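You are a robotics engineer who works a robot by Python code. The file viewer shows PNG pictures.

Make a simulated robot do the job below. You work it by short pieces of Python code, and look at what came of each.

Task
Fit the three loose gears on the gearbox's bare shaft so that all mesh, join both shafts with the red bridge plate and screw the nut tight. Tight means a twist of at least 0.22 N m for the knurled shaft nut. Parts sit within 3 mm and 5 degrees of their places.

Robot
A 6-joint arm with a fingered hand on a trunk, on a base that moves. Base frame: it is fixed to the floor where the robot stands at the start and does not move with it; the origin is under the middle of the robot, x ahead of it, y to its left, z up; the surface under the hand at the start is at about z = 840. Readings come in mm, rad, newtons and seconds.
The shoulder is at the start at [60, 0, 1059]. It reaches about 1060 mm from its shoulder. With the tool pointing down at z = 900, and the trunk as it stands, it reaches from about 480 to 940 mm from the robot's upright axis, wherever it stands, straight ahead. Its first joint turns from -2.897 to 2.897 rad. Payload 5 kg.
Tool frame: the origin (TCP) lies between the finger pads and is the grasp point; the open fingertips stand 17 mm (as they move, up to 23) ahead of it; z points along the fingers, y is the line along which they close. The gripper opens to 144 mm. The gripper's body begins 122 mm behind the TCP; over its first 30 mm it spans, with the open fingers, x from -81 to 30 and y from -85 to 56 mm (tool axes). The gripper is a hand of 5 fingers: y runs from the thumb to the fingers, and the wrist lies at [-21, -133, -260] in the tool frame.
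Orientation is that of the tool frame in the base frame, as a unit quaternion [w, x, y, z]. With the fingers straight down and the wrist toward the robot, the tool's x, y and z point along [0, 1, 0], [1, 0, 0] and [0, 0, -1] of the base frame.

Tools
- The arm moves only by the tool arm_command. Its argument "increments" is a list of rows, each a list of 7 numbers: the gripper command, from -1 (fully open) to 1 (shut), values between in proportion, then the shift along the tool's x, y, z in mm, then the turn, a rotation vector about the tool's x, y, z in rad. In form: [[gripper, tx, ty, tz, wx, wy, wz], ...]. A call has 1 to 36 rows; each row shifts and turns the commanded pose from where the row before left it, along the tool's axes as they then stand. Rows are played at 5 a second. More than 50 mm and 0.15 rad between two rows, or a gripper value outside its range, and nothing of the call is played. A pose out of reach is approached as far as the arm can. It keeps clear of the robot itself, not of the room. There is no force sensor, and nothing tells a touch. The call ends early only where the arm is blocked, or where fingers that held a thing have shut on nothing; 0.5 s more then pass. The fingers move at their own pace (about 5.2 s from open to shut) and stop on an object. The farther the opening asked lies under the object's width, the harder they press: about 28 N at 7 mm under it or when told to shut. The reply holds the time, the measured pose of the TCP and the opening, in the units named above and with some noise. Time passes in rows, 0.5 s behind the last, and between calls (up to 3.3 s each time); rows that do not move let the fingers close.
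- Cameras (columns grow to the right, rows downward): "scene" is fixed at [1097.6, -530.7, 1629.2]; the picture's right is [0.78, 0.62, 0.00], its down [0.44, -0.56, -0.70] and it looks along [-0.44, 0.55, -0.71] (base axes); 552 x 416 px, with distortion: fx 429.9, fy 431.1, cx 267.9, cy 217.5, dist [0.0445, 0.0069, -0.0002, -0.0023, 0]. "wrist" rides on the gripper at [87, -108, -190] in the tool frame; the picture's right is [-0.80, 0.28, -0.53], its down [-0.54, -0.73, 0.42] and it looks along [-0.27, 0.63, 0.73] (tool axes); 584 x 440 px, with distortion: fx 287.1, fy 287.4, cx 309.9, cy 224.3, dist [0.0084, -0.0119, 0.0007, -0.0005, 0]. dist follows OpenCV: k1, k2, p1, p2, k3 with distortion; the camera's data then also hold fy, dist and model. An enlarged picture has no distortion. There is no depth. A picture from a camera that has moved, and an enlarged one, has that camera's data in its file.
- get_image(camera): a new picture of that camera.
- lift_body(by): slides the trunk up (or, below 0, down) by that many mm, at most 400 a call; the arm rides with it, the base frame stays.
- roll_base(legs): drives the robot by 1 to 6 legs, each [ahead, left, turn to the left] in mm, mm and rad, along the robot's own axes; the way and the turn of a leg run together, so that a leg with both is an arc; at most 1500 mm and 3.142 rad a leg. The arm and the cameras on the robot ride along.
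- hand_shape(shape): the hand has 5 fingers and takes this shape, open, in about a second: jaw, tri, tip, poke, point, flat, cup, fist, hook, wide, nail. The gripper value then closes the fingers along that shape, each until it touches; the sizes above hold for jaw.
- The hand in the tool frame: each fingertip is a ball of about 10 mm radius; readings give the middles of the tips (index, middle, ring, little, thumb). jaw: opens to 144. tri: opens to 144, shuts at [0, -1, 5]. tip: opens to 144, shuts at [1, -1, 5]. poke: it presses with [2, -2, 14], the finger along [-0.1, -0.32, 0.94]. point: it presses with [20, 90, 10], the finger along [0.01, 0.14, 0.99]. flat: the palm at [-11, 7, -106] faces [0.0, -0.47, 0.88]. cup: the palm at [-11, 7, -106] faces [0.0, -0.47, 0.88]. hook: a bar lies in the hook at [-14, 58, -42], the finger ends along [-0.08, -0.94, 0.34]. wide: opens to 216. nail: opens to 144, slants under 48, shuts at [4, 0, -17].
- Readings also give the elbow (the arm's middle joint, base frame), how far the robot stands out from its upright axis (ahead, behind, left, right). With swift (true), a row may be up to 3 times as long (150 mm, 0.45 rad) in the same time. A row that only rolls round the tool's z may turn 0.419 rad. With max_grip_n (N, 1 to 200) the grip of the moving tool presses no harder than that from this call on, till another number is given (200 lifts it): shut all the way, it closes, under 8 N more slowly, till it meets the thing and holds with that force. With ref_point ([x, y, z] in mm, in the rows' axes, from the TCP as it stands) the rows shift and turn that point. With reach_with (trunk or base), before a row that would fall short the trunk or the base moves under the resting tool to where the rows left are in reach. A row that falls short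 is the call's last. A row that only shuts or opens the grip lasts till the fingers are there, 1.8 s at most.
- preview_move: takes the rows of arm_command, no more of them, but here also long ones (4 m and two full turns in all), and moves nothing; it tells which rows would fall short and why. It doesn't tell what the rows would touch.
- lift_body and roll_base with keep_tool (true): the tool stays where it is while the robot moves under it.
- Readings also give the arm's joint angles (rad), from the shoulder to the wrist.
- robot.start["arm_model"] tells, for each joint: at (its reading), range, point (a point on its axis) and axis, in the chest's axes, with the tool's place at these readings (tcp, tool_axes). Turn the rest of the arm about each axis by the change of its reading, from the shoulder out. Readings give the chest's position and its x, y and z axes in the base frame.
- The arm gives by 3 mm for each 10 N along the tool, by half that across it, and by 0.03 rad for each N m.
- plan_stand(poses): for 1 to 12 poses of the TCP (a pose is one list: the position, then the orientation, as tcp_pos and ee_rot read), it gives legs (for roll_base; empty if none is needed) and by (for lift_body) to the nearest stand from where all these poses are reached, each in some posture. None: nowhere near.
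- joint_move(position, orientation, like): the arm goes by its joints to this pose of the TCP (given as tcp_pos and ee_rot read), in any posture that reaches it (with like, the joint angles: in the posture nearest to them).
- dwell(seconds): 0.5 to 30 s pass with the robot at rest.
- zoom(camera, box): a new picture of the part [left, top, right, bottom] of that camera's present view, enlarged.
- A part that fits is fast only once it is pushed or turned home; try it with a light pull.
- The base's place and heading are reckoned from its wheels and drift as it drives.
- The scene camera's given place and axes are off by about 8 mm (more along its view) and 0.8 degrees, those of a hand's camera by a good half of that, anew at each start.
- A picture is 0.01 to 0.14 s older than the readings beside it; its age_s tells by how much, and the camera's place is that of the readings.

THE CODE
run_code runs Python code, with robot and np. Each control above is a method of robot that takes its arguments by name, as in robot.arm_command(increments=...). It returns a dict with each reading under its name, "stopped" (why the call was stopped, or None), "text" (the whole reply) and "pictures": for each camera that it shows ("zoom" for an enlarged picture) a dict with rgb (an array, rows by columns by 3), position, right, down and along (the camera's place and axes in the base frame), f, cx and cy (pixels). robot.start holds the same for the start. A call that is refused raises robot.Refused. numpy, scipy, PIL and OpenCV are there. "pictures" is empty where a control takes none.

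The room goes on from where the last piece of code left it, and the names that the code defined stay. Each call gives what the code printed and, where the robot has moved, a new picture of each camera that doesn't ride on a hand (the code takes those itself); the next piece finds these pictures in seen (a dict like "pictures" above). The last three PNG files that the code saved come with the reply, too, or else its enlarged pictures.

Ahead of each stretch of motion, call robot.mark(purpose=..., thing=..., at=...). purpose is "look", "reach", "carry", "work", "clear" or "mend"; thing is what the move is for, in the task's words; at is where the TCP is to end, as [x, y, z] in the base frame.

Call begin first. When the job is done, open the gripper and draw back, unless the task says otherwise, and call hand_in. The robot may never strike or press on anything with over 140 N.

Request:
begin()

```text
The code runs in /workdir/runs/start0.
time_s: 0.0
tcp_pos: [523.3, 122.6, 1084.7]
ee_rot: [-0.001, 0.708, 0.707, 0.0]
width: 143.7
shape: jaw
fingertips: [[9.3, 80.2, 4.9], [-15.9, 82.1, 6.3], [-38.8, 82.8, -0.1], [-60.1, 80.4, -26.2], [0.1, -83.1, 3.3]]
joint angles: [-0.3, -0.283, 0.0, 2.107, -0.492, 0.829, 0.237]
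elbow: [1.9, -17.4, 1407.2]
trunk travel left (down, up): [-468.0, 122.0]
robot x, y, heading: [1.8, -0.3, 0.002]
stands out: [632.0, 319.0, 319.0, 319.0]
chest position: [1.5, 0.2, 1059.3]
chest axes: [[1.0, 0.0, -0.0004], [0.0, 1.0, -0.0006], [0.0004, 0.0006, 1.0]]
at 0 s; pictures: scene
```

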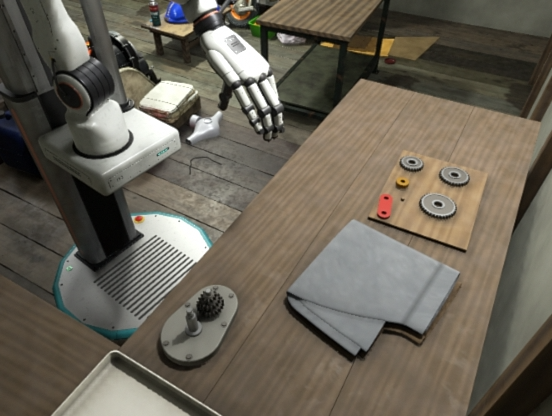

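```python
import numpy as np, cv2
from PIL import Image
print({k:v for k,v in robot.start.items() if k not in('pictures',)})
print({k:(v if k!='rgb' else v.shape) for k,v in robot.start['pictures']['scene'].items()})
z1=robot.zoom(camera='scene',box=[150,275,250,375])
z2=robot.zoom(camera='scene',box=[365,140,485,250])
w=robot.get_image(camera='wrist')
for n,z in (('z1',z1),('z2',z2)):
    p=z['pictures']['zoom']; print({k:(v if k!='rgb' else v.shape) for k,v in p.items()})
    Image.fromarray(p['rgb']).save(n+'.png')
p=w['pictures']['wrist'];print({k:(v if k!='rgb' else v.shape) for k,v in p.items()})
Image.fromarray(p['rgb']).save('w.png')
print(z1['text'])
```

```text
{'stopped': None, 'text': 'time_s: 0.0\ntcp_pos: [523.3, 122.6, 1084.7]\nee_rot: [-0.001, 0.708, 0.707, 0.0]\nwidth: 143.7\nshape: jaw\nfingertips: [[9.3, 80.2, 4.9], [-15.9, 82.1, 6.3], [-38.8, 82.8, -0.1], [-60.1, 80.4, -26.2], [0.1, -83.1, 3.3]]\njoint angles: [-0.3, -0.283, 0.0, 2.107, -0.492, 0.829, 0.237]\nelbow: [1.9, -17.4, 1407.2]\ntrunk travel left (down, up): [-468.0, 122.0]\nrobot x, y, heading: [1.8, -0.3, 0.002]\nstands out: [632.0, 319.0, 319.0, 319.0]\nchest position: [1.5, 0.2, 1059.3]\nchest axes: [[1.0, 0.0, -0.0004], [0.0, 1.0, -0.0006], [0.0004, 0.0006, 1.0]]', 'time_s': 0.0, 'tcp_pos': [523.3, 122.6, 1084.7], 'ee_rot': [-0.001, 0.708, 0.707, 0.0], 'width': 143.7, 'shape': 'jaw', 'fingertips': [[9.3, 80.2, 4.9], [-15.9, 82.1, 6.3], [-38.8, 82.8, -0.1], [-60.1, 80.4, -26.2], [0.1, -83.1, 3.3]], 'joint angles': [-0.3, -0.283, 0.0, 2.107, -0.492, 0.829, 0.237], 'elbow': [1.9, -17.4, 1407.2], 'trunk travel left (down, up)': [-468.0, 122.0], 'robot x, y, heading': [1.8, -0.3, 0.002], 'stands out': [632.0, 319.0, 319.0, 319.0], 'chest position': [1.5, 0.2, 1059.3], 'chest axes': [[1.0, 0.0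, -0.0004], [0.0, 1.0, -0.0006], [0.0004, 0.0006, 1.0]], 'arm_model': {'at': [-0.30089, -0.28309, 0.0, 2.10696, -0.49236, 0.82955, 0.23702], 'range': [[-2.86234, 2.86234], [-1.46608, 2.05949], [0.0, 0.0], [0.03491, 2.56563], [-2.86234, 2.86234], [-2.86234, 2.86234], [-3.00197, 3.00197]], 'point': [[59.7, -0.5, -171.4], [59.6, -0.7, 0.3], [31.3, -9.5, 102.1], [1.0, -19.0, 350.8], [131.7, 21.6, 355.9], [389.7, 101.7, 286.2], [431.9, 101.7, 230.3]], 'axis': [[0.0004, 0.0006, -1.0], [-0.2964, 0.9551, 0.0005], [0.0, 0.0, 0.0], [-0.2964, 0.9551, 0.0005], [0.9247, 0.2872, -0.2499], [0.1386, 0.8423, -0.521], [0.602, 0.0009, -0.7985]], 'slides': [False, False, False, False, False, False, False], 'tcp': [523.1, 123.3, 26.0], 'tool_axes': [[-0.0002, 1.0, 0.001], [1.0, 0.0002, 0.0002], [0.0002, 0.001, -1.0]]}}
{'position': array([1097.6, -530.7, 1629.2]), 'right': array([0.7831, 0.6219, 0.    ]), 'down': array([ 0.4415, -0.556 , -0.7043]), 'along': array([-0.438 ,  0.5515, -0.7099]), 'f': 429.9, 'cx': 267.9, 'cy': 217.5, 'fy': 431.1, 'dist': array([ 0.0445,  0.0069, -0.0002, -0.0023,  0.    ]), 'model': 'radial', 'age_s': 0.079, 'rgb': (416, 552, 3)}
{'position': array([1097.6, -530.7, 1629.2]), 'right': array([0.7831, 0.6219, 0.    ]), 'down': array([ 0.4415, -0.556 , -0.7043]), 'along': array([-0.438 ,  0.5515, -0.7099]), 'f': 1811.1, 'cx': 559.8, 'cy': -240.5, 'age_s': 0.079, 'rgb': (417, 552, 3)}
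{'position': array([1097.6, -530.7, 1629.2]), 'right': array([0.7831, 0.6219, 0.    ]), 'down': array([ 0.4415, -0.556 , -0.7043]), 'along': array([-0.438 ,  0.5515, -0.7099]), 'f': 1638.5, 'cx': -319.0, 'cy': 293.7, 'age_s': 0.079, 'rgb': (417, 552, 3)}
{'position': array([ 416.8,  211.7, 1273.3]), 'right': array([ 0.2847, -0.796 ,  0.5342]), 'down': array([-0.7259, -0.5431, -0.4222]), 'along': array([ 0.6262, -0.2676, -0.7324]), 'f': 287.1, 'cx': 309.9, 'cy': 224.3, 'fy': 287.4, 'dist': array([ 0.0084, -0.0119,  0.0007, -0.0005,  0.    ]), 'model': 'radial', 'age_s': 0.029, 'rgb': (440, 584, 3)}
4.21 times; it has an f, cx and cy of its own
at 0 s; pictures: z1.png, z2.png, w.png
```

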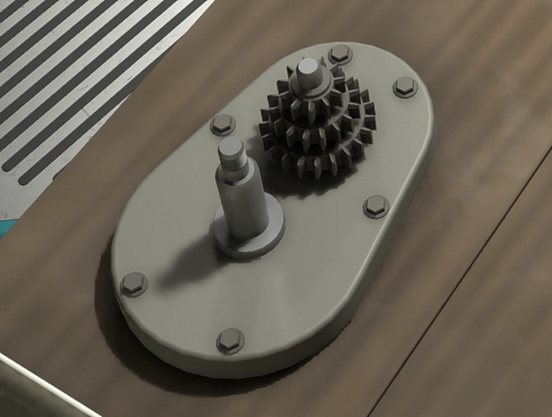

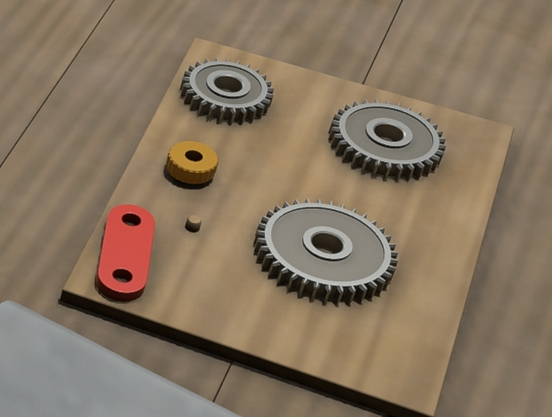

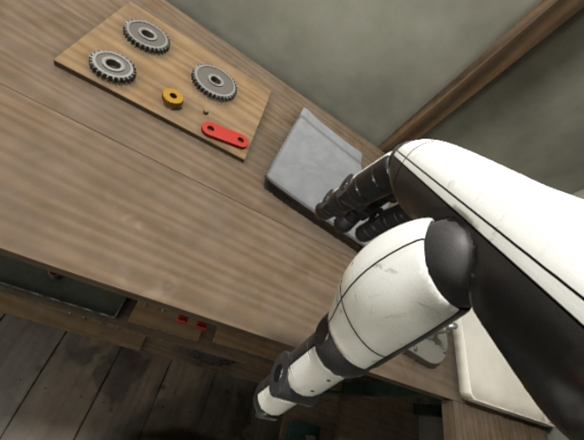

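```python
def Z(cam,box,name=None):
    r=robot.zoom(camera=cam,box=[int(b) for b in box]); p=r['pictures']['zoom']
    if name: Image.fromarray(p['rgb']).resize((p['rgb'].shape[1]*2,p['rgb'].shape[0]*2),Image.BICUBIC).save(name+'.png')
    return p
def ray(p,u,v):
    if 'dist' in p:
        K=np.array([[p['f'],0,p['cx']],[0,p['fy'],p['cy']],[0,0,1]])
        x,y=cv2.undistortPoints(np.array([[[u,v]]],float),K,np.array(p['dist']))[0,0]
    else:
        x=(u-p['cx'])/p['f'];y=(v-p['cy'])/p['f']
    d=x*np.array(p['right'])+y*np.array(p['down'])+np.array(p['along'])
    return np.array(p['position'],float),d/np.linalg.norm(d)
def hit(p,u,v,z):
    o,d=ray(p,u,v);return o+d*(z-o[2])/d[2]
def proj(p,P):
    P=np.atleast_2d(np.array(P,float))-np.array(p['position'])
    c=np.stack([P@np.array(p['right']),P@np.array(p['down']),P@np.array(p['along'])],1)
    if 'dist' in p:
        K=np.array([[p['f'],0,p['cx']],[0,p['fy'],p['cy']],[0,0,1]])
        return cv2.projectPoints(c,np.zeros(3),np.zeros(3),K,np.array(p['dist']))[0][:,0]
    return np.stack([p['f']*c[:,0]/c[:,2]+p['cx'],p['f']*c[:,1]/c[:,2]+p['cy']],1)
def tri(rs):
    A=np.zeros((3,3));b=np.zeros(3)
    for o,d in rs:
        M=np.eye(3)-np.outer(d,d);A+=M;b+=M@o
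    P=np.linalg.solve(A,b)
    return P,[np.linalg.norm(np.cross(P-o,d)) for o,d in rs]
sA=Z('scene',[165,280,245,340],'a')
sB=Z('scene',[365,170,445,230],'b')
wB=Z('wrist',[160,75,260,155],'c')
```

```text
at 0 s; pictures: a.png, b.png, c.png
```

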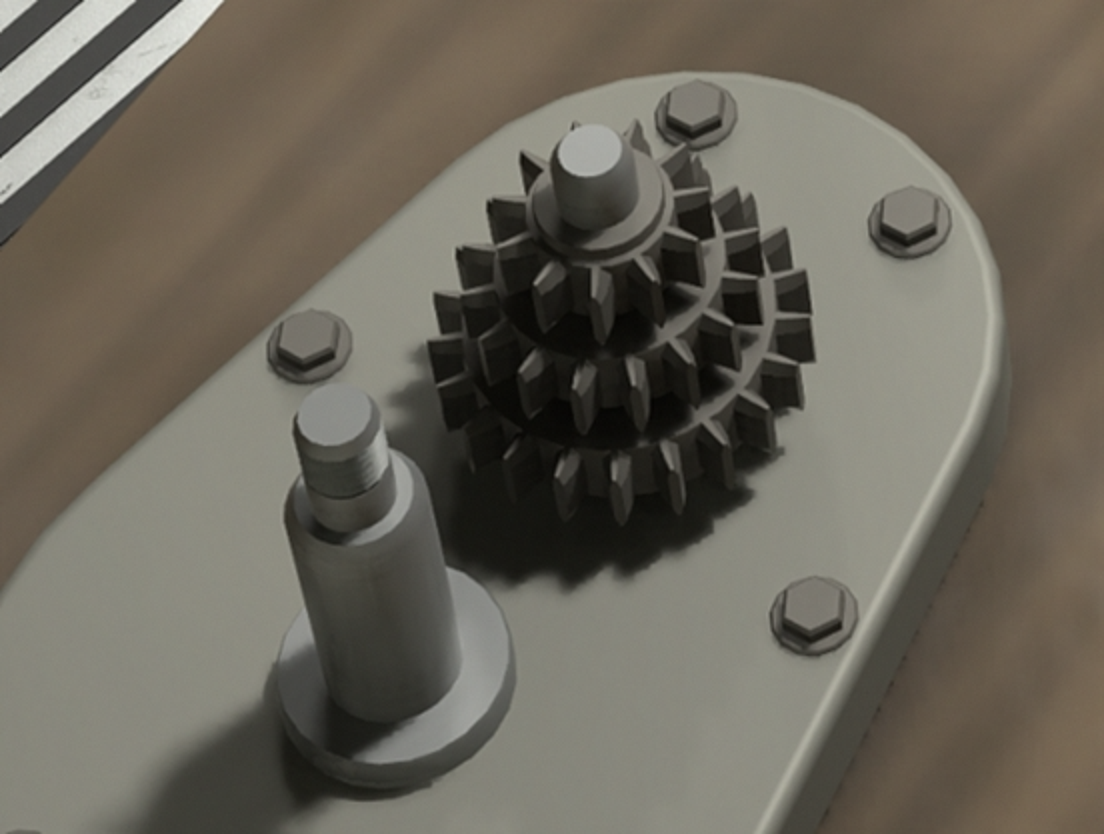

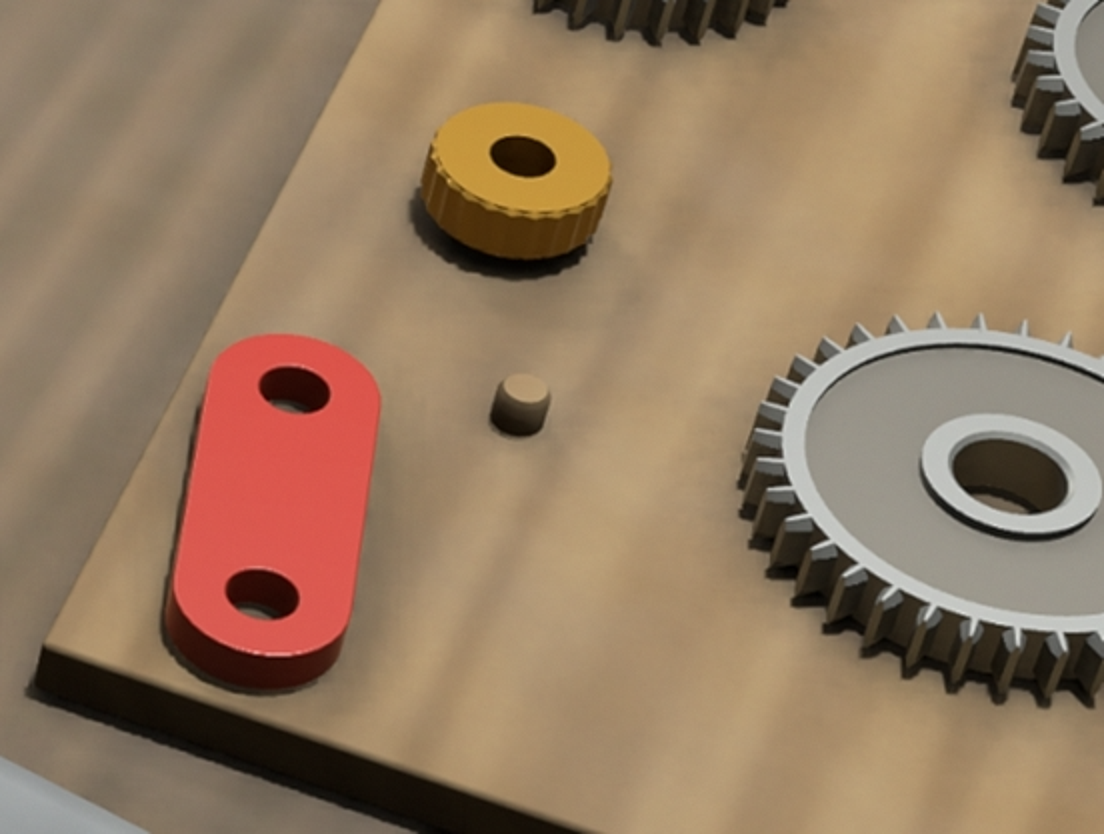

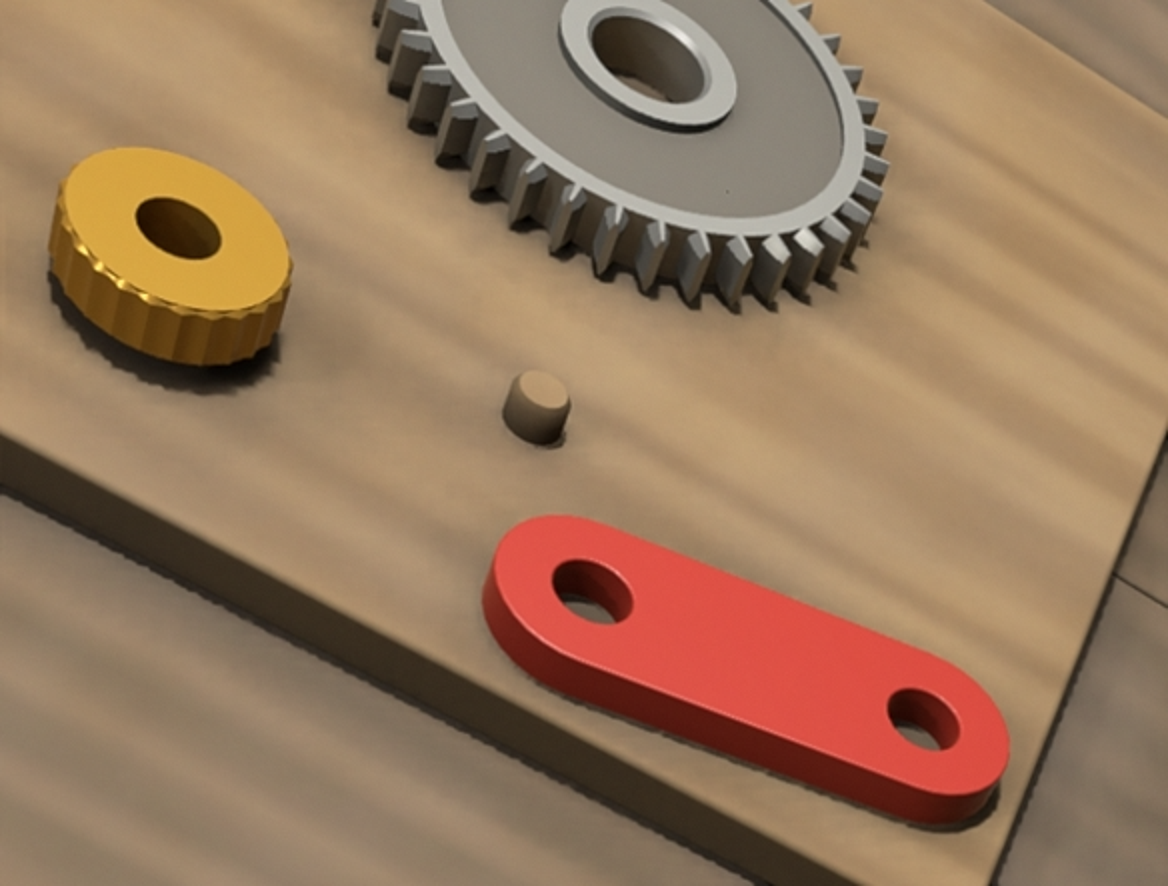

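```python
sC=Z('scene',[392,145,484,214],'a')
sD=Z('scene',[400,175,476,232],'b')
wC=Z('wrist',[80,12,180,92],'c')
for p in (sA,sB,sC,sD,wB,wC): print(p['f'],p['cx'],p['cy'],p['rgb'].shape,p['position'])
```

```text
2982.2 709.9 -428.8 (417, 552, 3) [1097.6 -530.7 1629.2]
2991.6 -674.9 329.8 (417, 552, 3) [1097.6 -530.7 1629.2]
2616.1 -752.8 438.3 (417, 552, 3) [1097.6 -530.7 1629.2]
3166.8 -970.3 311.0 (417, 552, 3) [1097.6 -530.7 1629.2]
1589.6 844.2 825.7 (443, 584, 3) [ 416.8  211.7 1273.3]
1553.7 1269.3 1157.6 (443, 584, 3) [ 416.8  211.7 1273.3]
at 0 s; pictures: a.png, b.png, c.png
```

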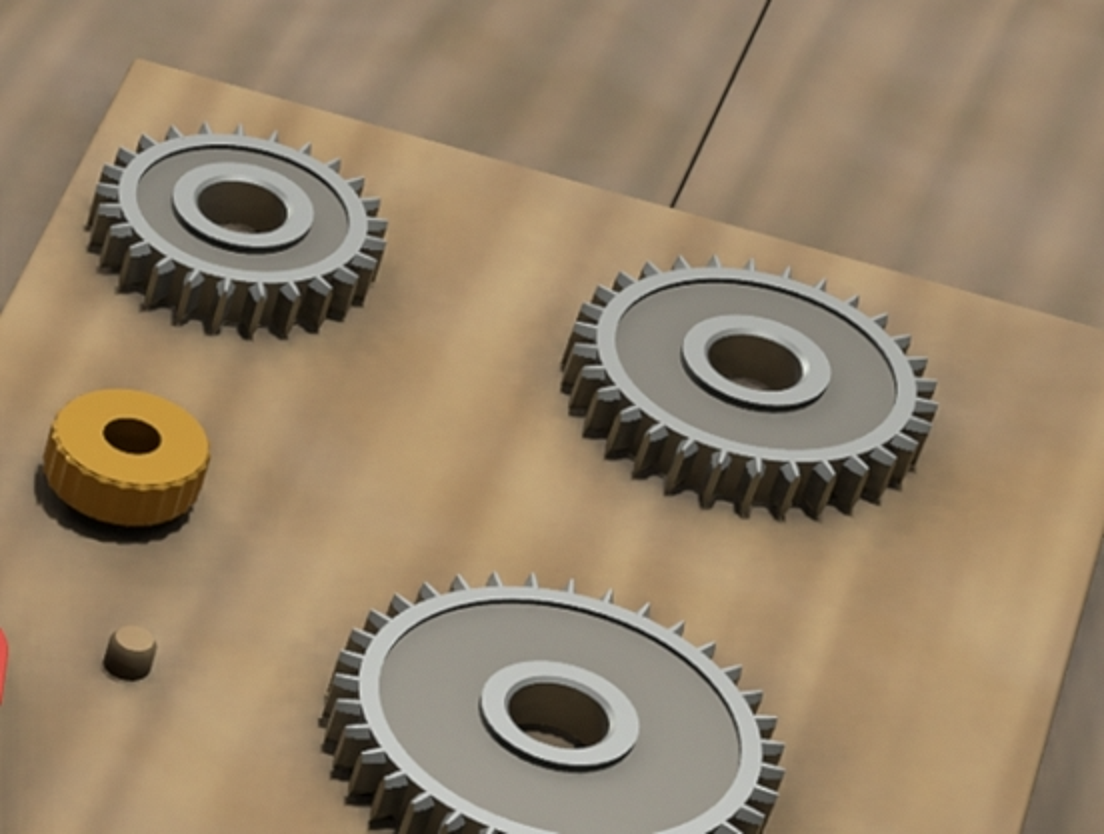

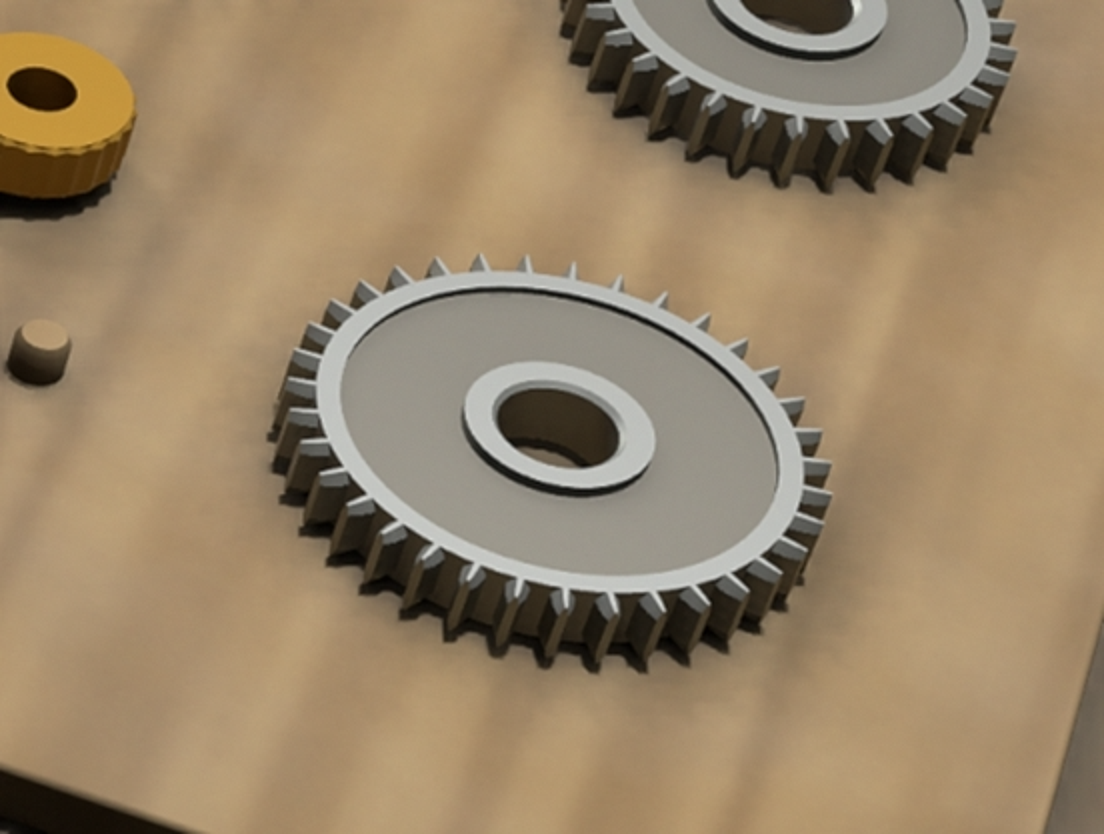

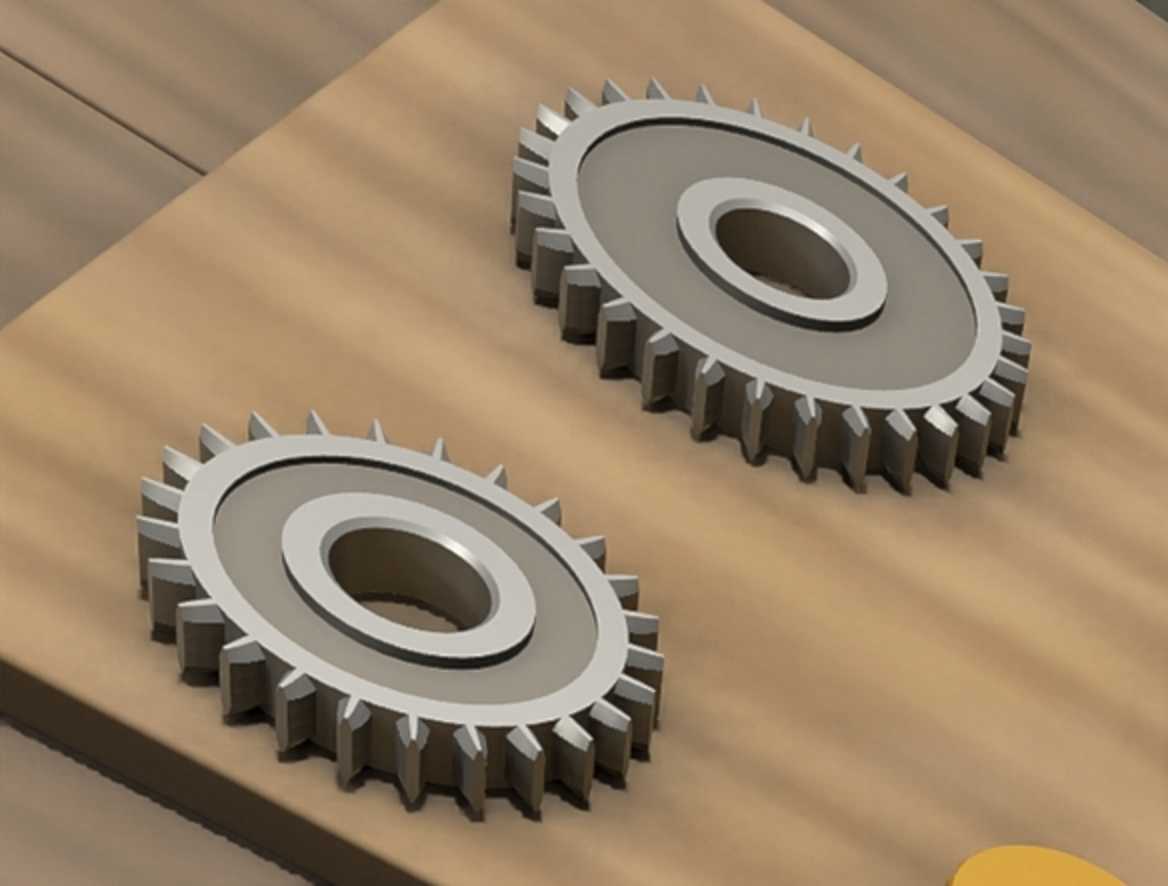

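```python
def r2(p,u,v): return ray(p,(u+.5)/2-.5,(v+.5)/2-.5)
def h2(p,u,v,z): return hit(p,(u+.5)/2-.5,(v+.5)/2-.5,z)
np.set_printoptions(precision=2,suppress=True,linewidth=160)
pairs={'small':((sC,243,205),(wC,409,575)),'med':((sC,756,361),(wC,782,250)),'big':((sD,559,425),(wB,647,55)),
'nut':((sB,522,156),(wB,178,228)),'peg':((sB,523,388),(wB,543,389)),'h1':((sB,294,389),(wB,592,591)),'h2':((sB,262,593),(wB,923,719)),'seam':((sC,673,206),(wC,205,174))}
for k,(a,b) in pairs.items():
    print(k,*tri([r2(*a),r2(*b)]))
for z in (840,850,860,870,880): print(z,h2(sA,396,665,z),h2(sA,278,665,z),h2(sA,514,665,z))
for z in (900,910,920,930,940): print(z,h2(sA,336,414,z),h2(sA,590,150,z))
wD=Z('wrist',[390,310,470,375],'a')
sH=Z('scene',[205,70,305,145],'b')
```

```text
small [811.42 486.64 868.78] [np.float64(1.5391274506063382), np.float64(1.5391274506063015)]
med [927.5  505.38 868.83] [np.float64(1.7775932923352697), np.float64(1.7775932923355588)]
big [939.66 367.27 869.2 ] [np.float64(1.0632324294788684), np.float64(1.0632324294788167)]
nut [829.25 391.14 871.49] [np.float64(1.0954769299290799), np.float64(1.0954769299291198)]
peg [856.87 339.5  863.62] [np.float64(0.7302193770260538), np.float64(0.7302193770260845)]
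h1 [823.43 311.51 864.44] [np.float64(0.7168100973289288), np.float64(0.7168100973287437)]
h2 [844.67 258.46 864.57] [np.float64(0.5942925479097959), np.float64(0.5942925479098875)]
seam [884.36 574.64 846.6 ] [np.float64(4.989449663619742), np.float64(4.989449663619848)]
840 [ 689.69 -262.08  840.  ] [ 675.95 -272.99  840.  ] [ 703.44 -251.16  840.  ]
850 [ 694.86 -265.48  850.  ] [ 681.29 -276.26  850.  ] [ 708.43 -254.71  850.  ]
860 [ 700.03 -268.89  860.  ] [ 686.64 -279.52  860.  ] [ 713.43 -258.25  860.  ]
870 [ 705.2  -272.29  870.  ] [ 691.98 -282.79  870.  ] [ 718.42 -261.79  870.  ]
880 [ 710.37 -275.69  880.  ] [ 697.32 -286.05  880.  ] [ 723.42 -265.33  880.  ]
900 [ 685.28 -259.41  900.  ] [ 681.92 -204.25  900.  ]
910 [ 690.94 -263.13  910.  ] [ 687.62 -208.73  910.  ]
920 [ 696.59 -266.85  920.  ] [ 693.32 -213.21  920.  ]
930 [ 702.25 -270.57  930.  ] [ 699.02 -217.68  930.  ]
940 [ 707.9  -274.29  940.  ] [ 704.72 -222.16  940.  ]
at 0 s; pictures: a.png, b.png
```

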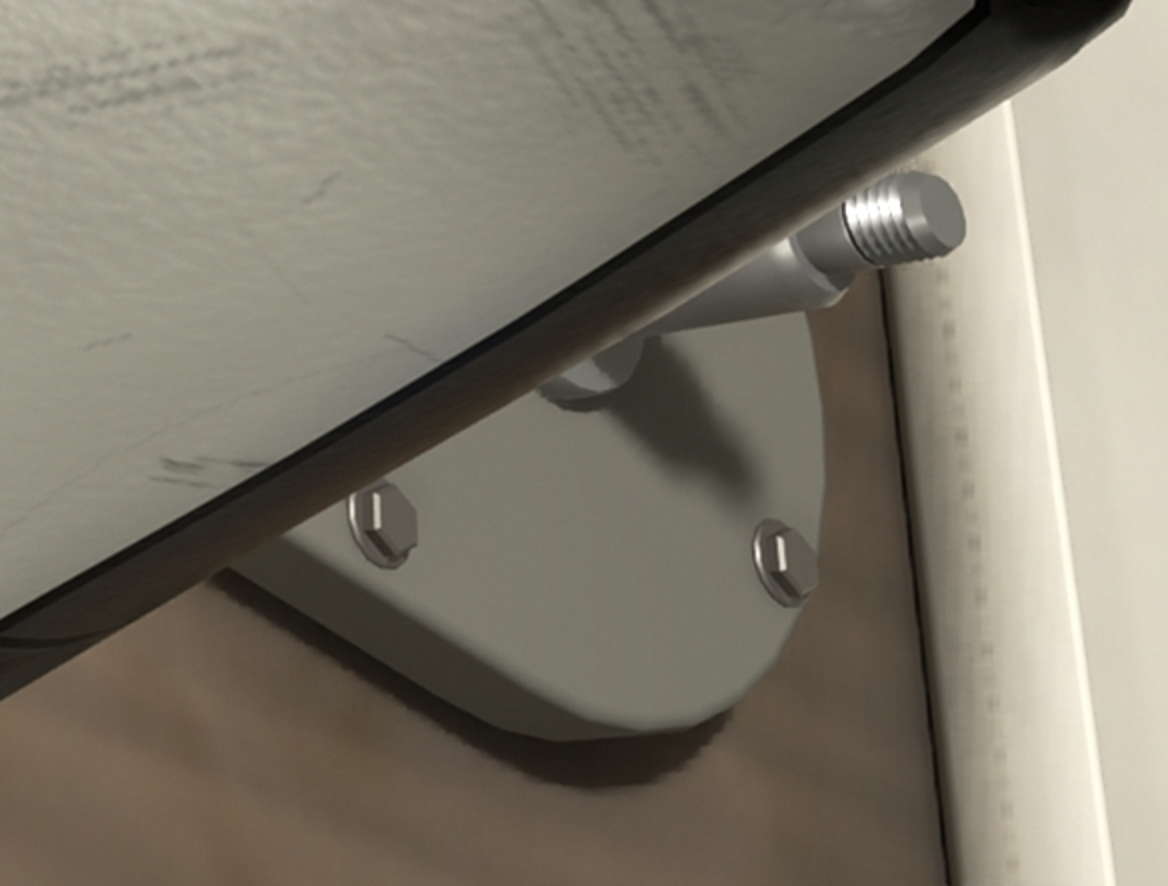

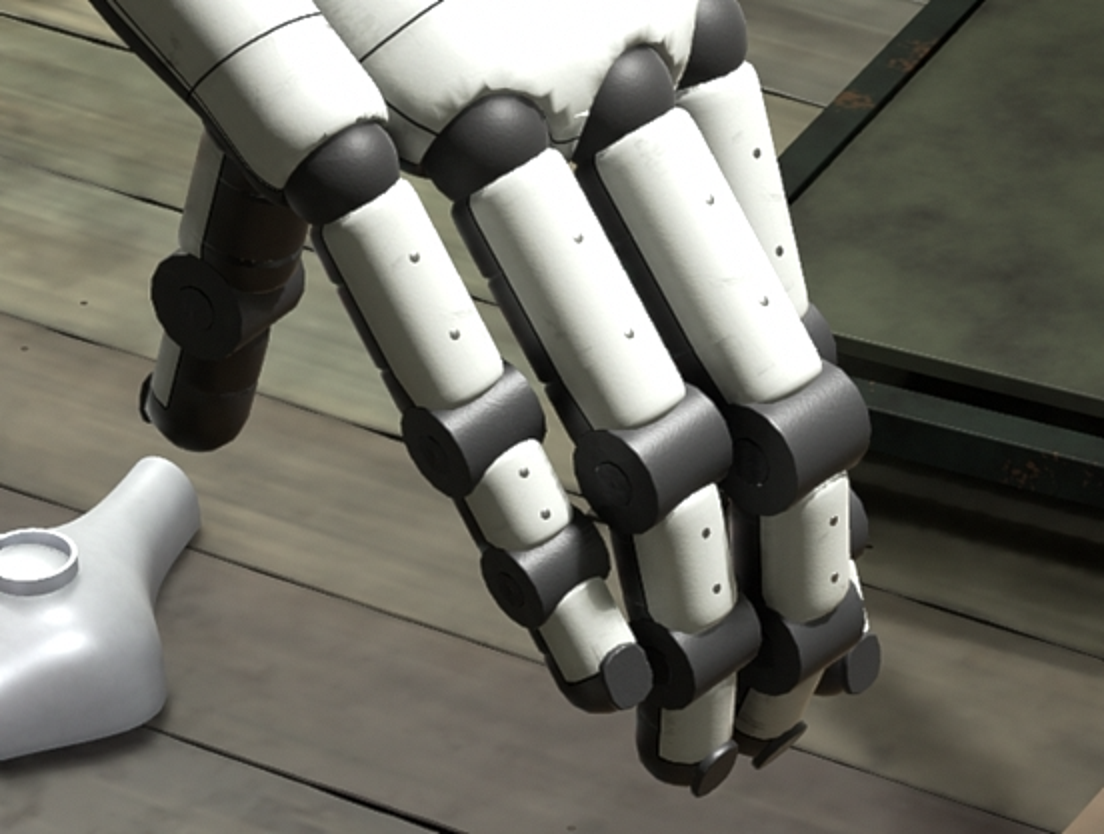

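```python
S0=robot.start['pictures']['scene']; W0=w['pictures']['wrist']
print('shaft top',*tri([r2(sA,336,414),r2(wD,941,214)]))
for uv in [(362,80),(240,215),(122,346),(0,283),(541,122),(470,416),(113,350),(222,415)]: print(uv,hit(S0,*uv,842))
for uv in [(0,249),(280,345),(440,398)]: print(uv,hit(W0,*uv,842))
# sizes
for n,p,a,b,z in [('small',sC,(96,192),(387,232),868),('med',sC,(573,335),(938,395),868),('big',sD,(286,380),(831,480),868),('nut',sB,(426,155),(613,178),871),('bore',sD,(497,418),(619,440),868),('ph',sB,(259,385),(330,393),864.5),('pw',sB,(190,480),(366,500),864.5),('nh',sB,(490,152),(556,160),871),('shaft',sA,(286,510),(428,490),905),('thread',sA,(294,430),(382,415),920),('pin',sA,(551,175),(636,165),915)]:
    print(n,np.linalg.norm(h2(p,*a,z)-h2(p,*b,z)))
q=[0,.7071,.7071,0]
print(robot.plan_stand(poses=[[811,487,870]+q,[927,505,870]+q,[940,367,870]+q,[697,-267,880]+q,[697,-267,990]+q])['text'])
Z('scene',[0,120,300,400],'a');Z('wrist',[0,230,300,440],'b');Z('scene',[60,0,360,220],'c');
```

```text
shaft top [ 704.46 -271.41  933.04] [np.float64(0.5532099881056738), np.float64(0.5532099881056026)]
(362, 80) [438.67 865.98 842.  ]
(240, 215) [549.6  43.  842. ]
(122, 346) [ 608.3  -377.22  842.  ]
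(0, 283) [ 276.89 -443.9   842.  ]
(541, 122) [1034.55  969.78  842.  ]
(470, 416) [1192.76  -80.9   842.  ]
(113, 350) [ 601.4  -393.24  842.  ]
(222, 415) [ 852.76 -351.8   842.  ]
(0, 249) [498.46 387.49 842.  ]
(280, 345) [547.52  27.29 842.  ]
(440, 398) [ 600.43 -341.43  842.  ]
small 66.43263165363913
med 79.28398353187245
big 91.67353700784024
nut 35.516204859480844
bore 20.52307372835674
ph 13.143450980558265
pw 32.03089435700395
nh 12.558663375742475
shaft 19.675200659059424
thread 12.087408730350509
pin 12.200045468405131
legs: [[150.0, 150.0, 0.0]]
by: 0.0
at 0 s; pictures: scene, a.png, b.png, c.png
```

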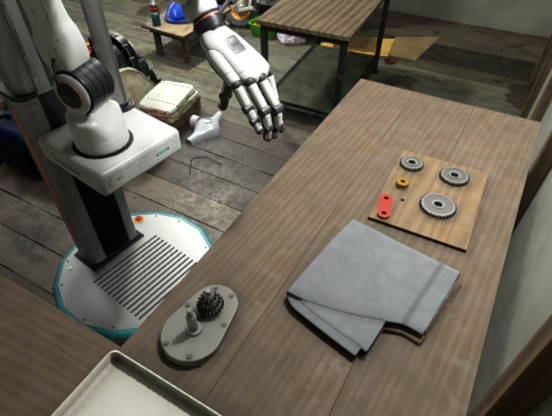

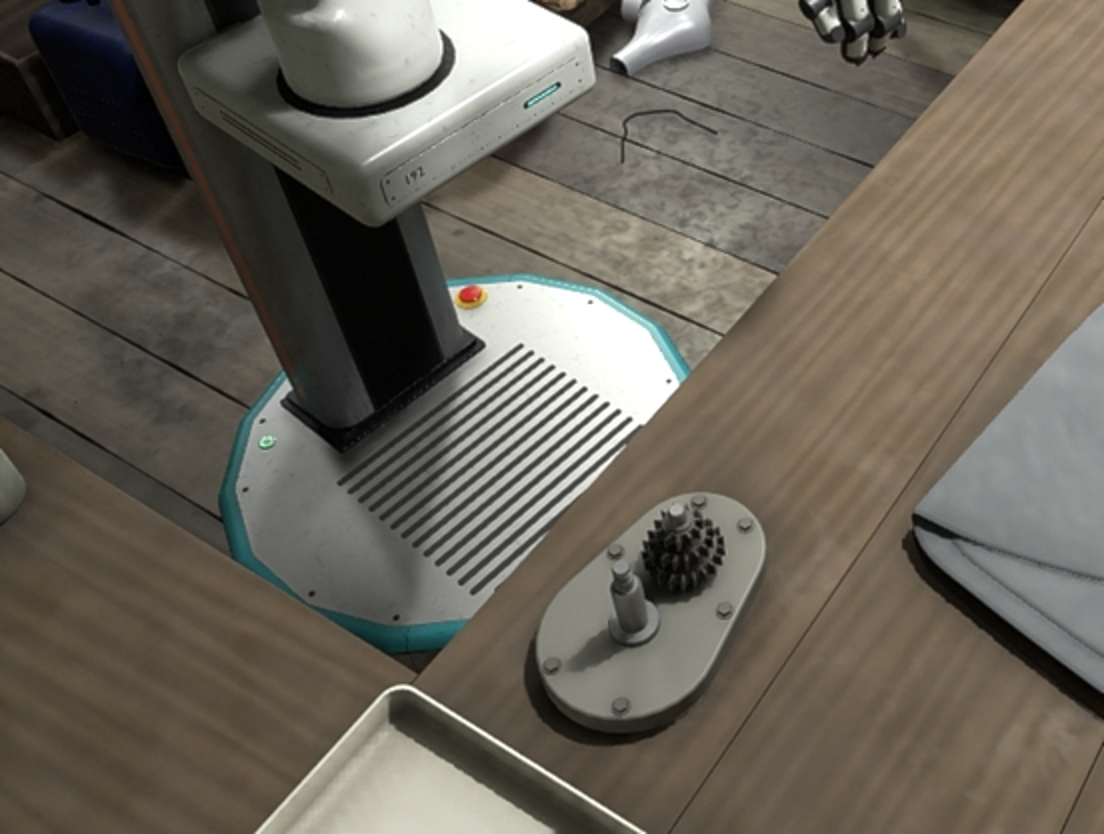

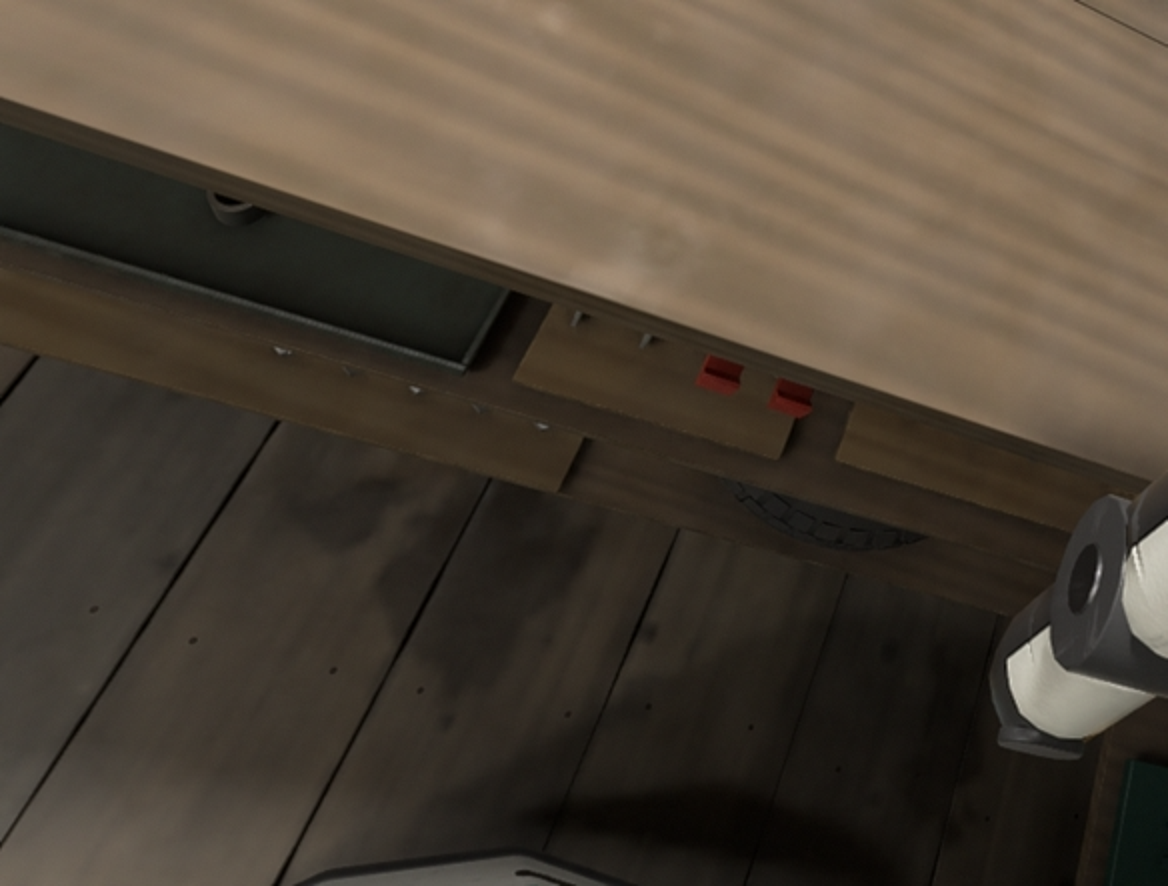

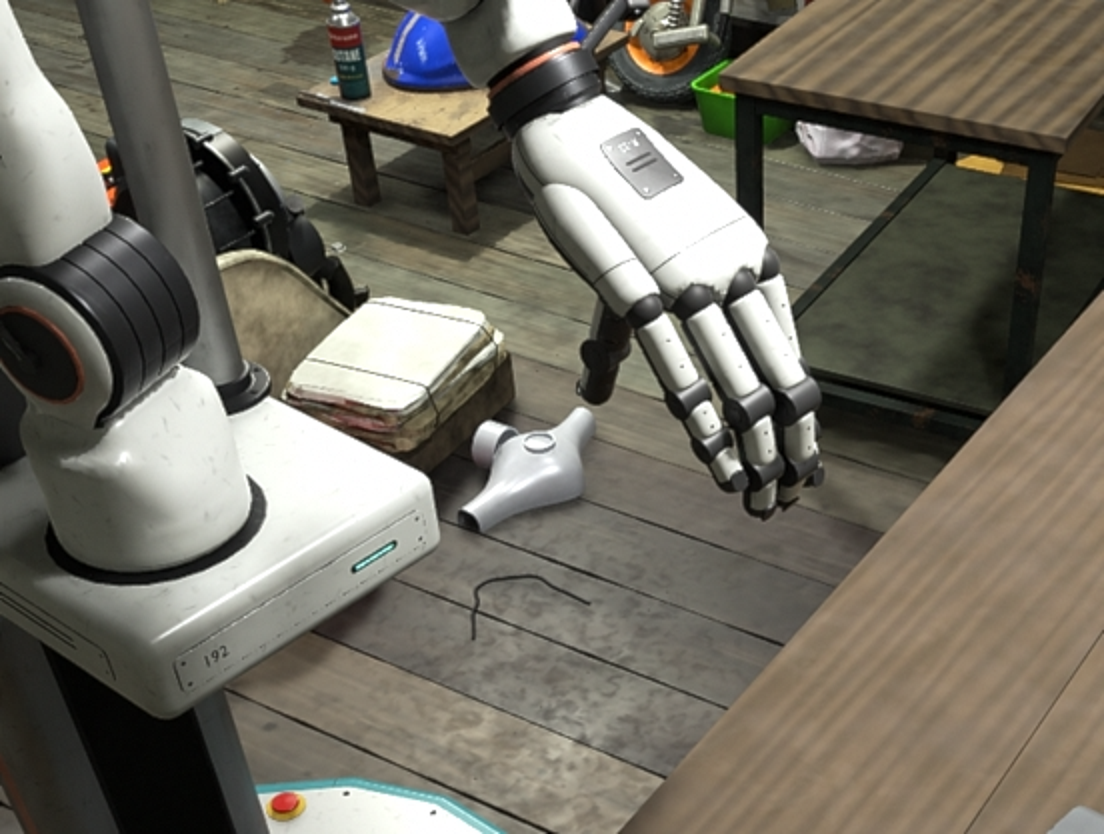

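```python
from scipy.spatial.transform import Rotation as Rot
from scipy.optimize import least_squares
AM=robot.start['arm_model']
def FK(q):
    p=np.array(AM['tcp'],float);R=np.array(AM['tool_axes'],float).T
    for i in range(6,-1,-1):
        a=np.array(AM['axis'][i],float)
        if np.linalg.norm(a)<.5: continue
        M=Rot.from_rotvec(a/np.linalg.norm(a)*(q[i]-AM['at'][i])).as_matrix();c=np.array(AM['point'][i])
        p=c+M@(p-c);R=M@R
    return p,R
R0=np.array([[0,1,0],[1,0,0],[0,0,-1.]]).T
def RY(deg): return Rot.from_euler('z',deg,degrees=True).as_matrix()@R0
idx=[0,1,3,4,5,6]
def IK(P,R,chest,q0,head=0):
    H=Rot.from_euler('z',head).as_matrix()
    P=H.T@(np.array(P)-chest);R=H.T@R
    lo=np.array(AM['range'])[idx,0];hi=np.array(AM['range'])[idx,1]
    def f(x):
        q=np.zeros(7);q[idx]=x;p,r=FK(q)
        return np.r_[p-P,300*Rot.from_matrix(r@R.T).as_rotvec()]
    s=least_squares(f,np.clip(np.array(q0)[idx],lo+1e-4,hi-1e-4),bounds=(lo,hi));q=np.zeros(7);q[idx]=s.x
    return q,np.linalg.norm(s.fun)
for chest in ([150,150,1059],):
  chest=np.array(chest,float);print(chest)
  for n,P in [('small',[811,487,872]),('med',[927,505,872]),('big',[940,367,872]),('plate',[834,285,870]),('nut',[829,391,872]),('gb',[704,-271,885]),('gbhi',[704,-271,980])]:
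    for yaw in (-10,8,22):
        print(n,yaw,*IK(P,RY(yaw),chest,AM['at']))
  for rng in (range(0,151,15),range(0,-181,-15)):
    q=IK([704,-271,935],RY(0),chest,AM['at'])[0]
    for yaw in rng:
        q,e=IK([704,-271,935],RY(yaw),chest,q);print(yaw,q,round(e,1))
```

```text
[ 150.  150. 1059.]
small -10 [-0.63  0.56  0.    1.63 -1.01  0.74  1.21] 4.081193582710478e-13
small 8 [-0.56  0.51  0.    1.71 -0.8   0.47  0.87] 2.0854965609829842e-13
small 22 [-0.5   0.5   0.    1.72 -0.34  0.33  0.26] 3.278966328208499e-13
med -10 [-0.55  0.85  0.    1.13 -0.86  0.87  0.88] 9.815734747173454e-12
med 8 [-0.49  0.8   0.    1.22 -0.58  0.63  0.49] 3.7567596666230207e-13
med 22 [-0.44  0.8   0.    1.23 -0.22  0.55 -0.02] 2.227497101475235e-13
big -10 [-0.35  0.71  0.    1.39 -0.78  0.65  0.81] 1.1871691161754948e-13
big 8 [-0.29  0.69  0.    1.42 -0.35  0.47  0.21] 2.2169137065913093e-13
big 22 [-0.24  0.7   0.    1.4   0.1   0.48 -0.44] 2.1720783197149602e-13
plate -10 [-0.27  0.4   0.    1.89 -0.92  0.43  1.04] 2.1164921559768117e-13
plate 8 [-0.19  0.39  0.    1.9  -0.21  0.24  0.13] 3.9702445125110765e-13
plate 22 [-0.13  0.41  0.    1.87  0.51  0.32 -0.86] 1.835655825539474e-13
nut -10 [-0.47  0.47  0.    1.77 -0.98  0.59  1.15] 2.42120585249528e-13
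nut 8 [-0.39  0.45  0.    1.81 -0.63  0.34  0.64] 1.8174459921488935e-13
nut 22 [-0.33  0.45  0.    1.8   0.06  0.28 -0.25] 2.0936139052027221e-13
gb -10 [ 0.86  0.48  0.    1.72  0.63  0.65 -1.46] 1.68498018069389e-13
gb 8 [ 0.9   0.57  0.    1.58  0.55  0.94 -1.81] 3.595688681362525e-13
gb 22 [ 0.91  0.65  0.    1.45  0.44  1.17 -2.03] 2.0893231734519905e-13
gbhi -10 [ 0.86  0.36  0.    1.64  0.4   0.83 -1.29] 2.0772013447135174e-12
gbhi 8 [ 0.9   0.46  0.    1.49  0.39  1.11 -1.69] 2.964180466978403e-13
gbhi 22 [ 0.91  0.55  0.    1.35  0.31  1.34 -1.94] 4.490721959495549e-13
0 [ 0.89  0.46  0.    1.61  0.5   0.9  -1.58] 0.0
15 [ 0.91  0.55  0.    1.48  0.42  1.14 -1.86] 0.0
30 [ 0.91  0.65  0.    1.32  0.3   1.39 -2.11] 0.0
45 [ 0.91  0.76  0.    1.14  0.15  1.66 -2.36] 0.0
60 [ 0.89  0.88  0.    0.93 -0.03  1.94 -2.63] 0.0
75 [ 0.86  1.02  0.    0.68 -0.28  2.26 -2.96] 0.0
90 [ 0.79  0.93  0.    0.83 -0.31  2.14 -3.  ] 49.0
105 [ 0.71  0.84  0.    0.99 -0.36  1.99 -3.  ] 102.7
120 [ 0.63  0.75  0.    1.15 -0.44  1.84 -3.  ] 151.6
135 [ 0.53  0.67  0.    1.32 -0.54  1.67 -3.  ] 193.9
150 [ 0.45  0.6   0.    1.52 -0.69  1.48 -3.  ] 227.3
0 [ 0.89  0.46  0.    1.61  0.5   0.9  -1.58] 0.0
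-15 [ 0.85  0.39  0.    1.72  0.49  0.67 -1.23] 0.0
-30 [ 0.79  0.34  0.    1.79  0.28  0.48 -0.71] 0.0
-45 [ 0.72  0.32  0.    1.82 -0.21  0.42  0.04] 0.0
-60 [ 0.66  0.32  0.    1.81 -0.68  0.53  0.69] 0.0
-75 [ 0.59  0.36  0.    1.77 -0.92  0.74  1.04] 0.0
-90 [ 0.55  0.42  0.    1.68 -1.03  0.98  1.24] 0.0
-105 [ 0.51  0.49  0.    1.56 -1.08  1.22  1.36] 0.0
-120 [ 0.5   0.59  0.    1.42 -1.12  1.48  1.44] 0.0
-135 [ 0.5   0.69  0.    1.25 -1.15  1.73  1.49] 0.0
-150 [ 0.51  0.81  0.    1.06 -1.21  2.01  1.51] 0.0
-165 [ 0.53  0.93  0.    0.84 -1.31  2.31  1.48] 0.0
-180 [ 0.57  1.09  0.    0.56 -1.57  2.76  1.3 ] 0.0
at 0 s; pictures: none, as the robot has not moved
```

```python
robot.mark(purpose='reach',thing='small loose gear',at=[811,487,872])
r=robot.roll_base(legs=[[150,150,0]]);print(r['text'])
r=robot.hand_shape(shape='tri');print(r['text'])
W1=robot.get_image(camera='wrist')['pictures']['wrist']
def sv(p,name,s=2): Image.fromarray(p['rgb']).resize((p['rgb'].shape[1]*s,p['rgb'].shape[0]*s),Image.BICUBIC).save(name+'.png')
sv(W1,'a')
```

```text
time_s: 1.9
tcp_pos: [674.1, 275.1, 1084.5]
ee_rot: [-0.001, 0.707, 0.707, -0.001]
width: 143.8
shape: jaw
fingertips: [[9.3, 80.2, 4.9], [-15.9, 82.1, 6.3], [-38.8, 82.8, -0.1], [-60.1, 80.4, -26.2], [0.1, -83.1, 3.3]]
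joint angles: [-0.3, -0.283, 0.0, 2.107, -0.492, 0.831, 0.236]
elbow: [155.4, 131.5, 1407.5]
trunk travel left (down, up): [-468.0, 122.0]
robot x, y, heading: [148.5, 151.6, 0.006]
stands out: [632.0, 319.0, 319.0, 319.0]
chest position: [150.1, 150.0, 1059.7]
chest axes: [[1.0, 0.0024, -0.0004], [-0.0024, 1.0, -0.0007], [0.0004, 0.0007, 1.0]]
time_s: 2.8
tcp_pos: [674.1, 275.0, 1084.8]
ee_rot: [0.0, 0.707, 0.707, 0.0]
width: 142.0
shape: tri
fingertips: [[11.6, 81.0, 5.0], [-12.9, 82.5, 5.6], [-36.1, -11.0, -74.9], [-52.1, -13.3, -81.2], [0.1, -83.1, 3.3]]
joint angles: [-0.302, -0.283, 0.0, 2.107, -0.496, 0.831, 0.239]
elbow: [155.4, 131.5, 1407.5]
trunk travel left (down, up): [-468.0, 122.0]
robot x, y, heading: [148.6, 151.7, 0.006]
stands out: [632.0, 319.0, 319.0, 319.0]
chest position: [150.1, 150.1, 1059.7]
chest axes: [[1.0, 0.0024, -0.0003], [-0.0024, 1.0, -0.0006], [0.0003, 0.0006, 1.0]]
at 3 s; pictures: scene, a.png
```

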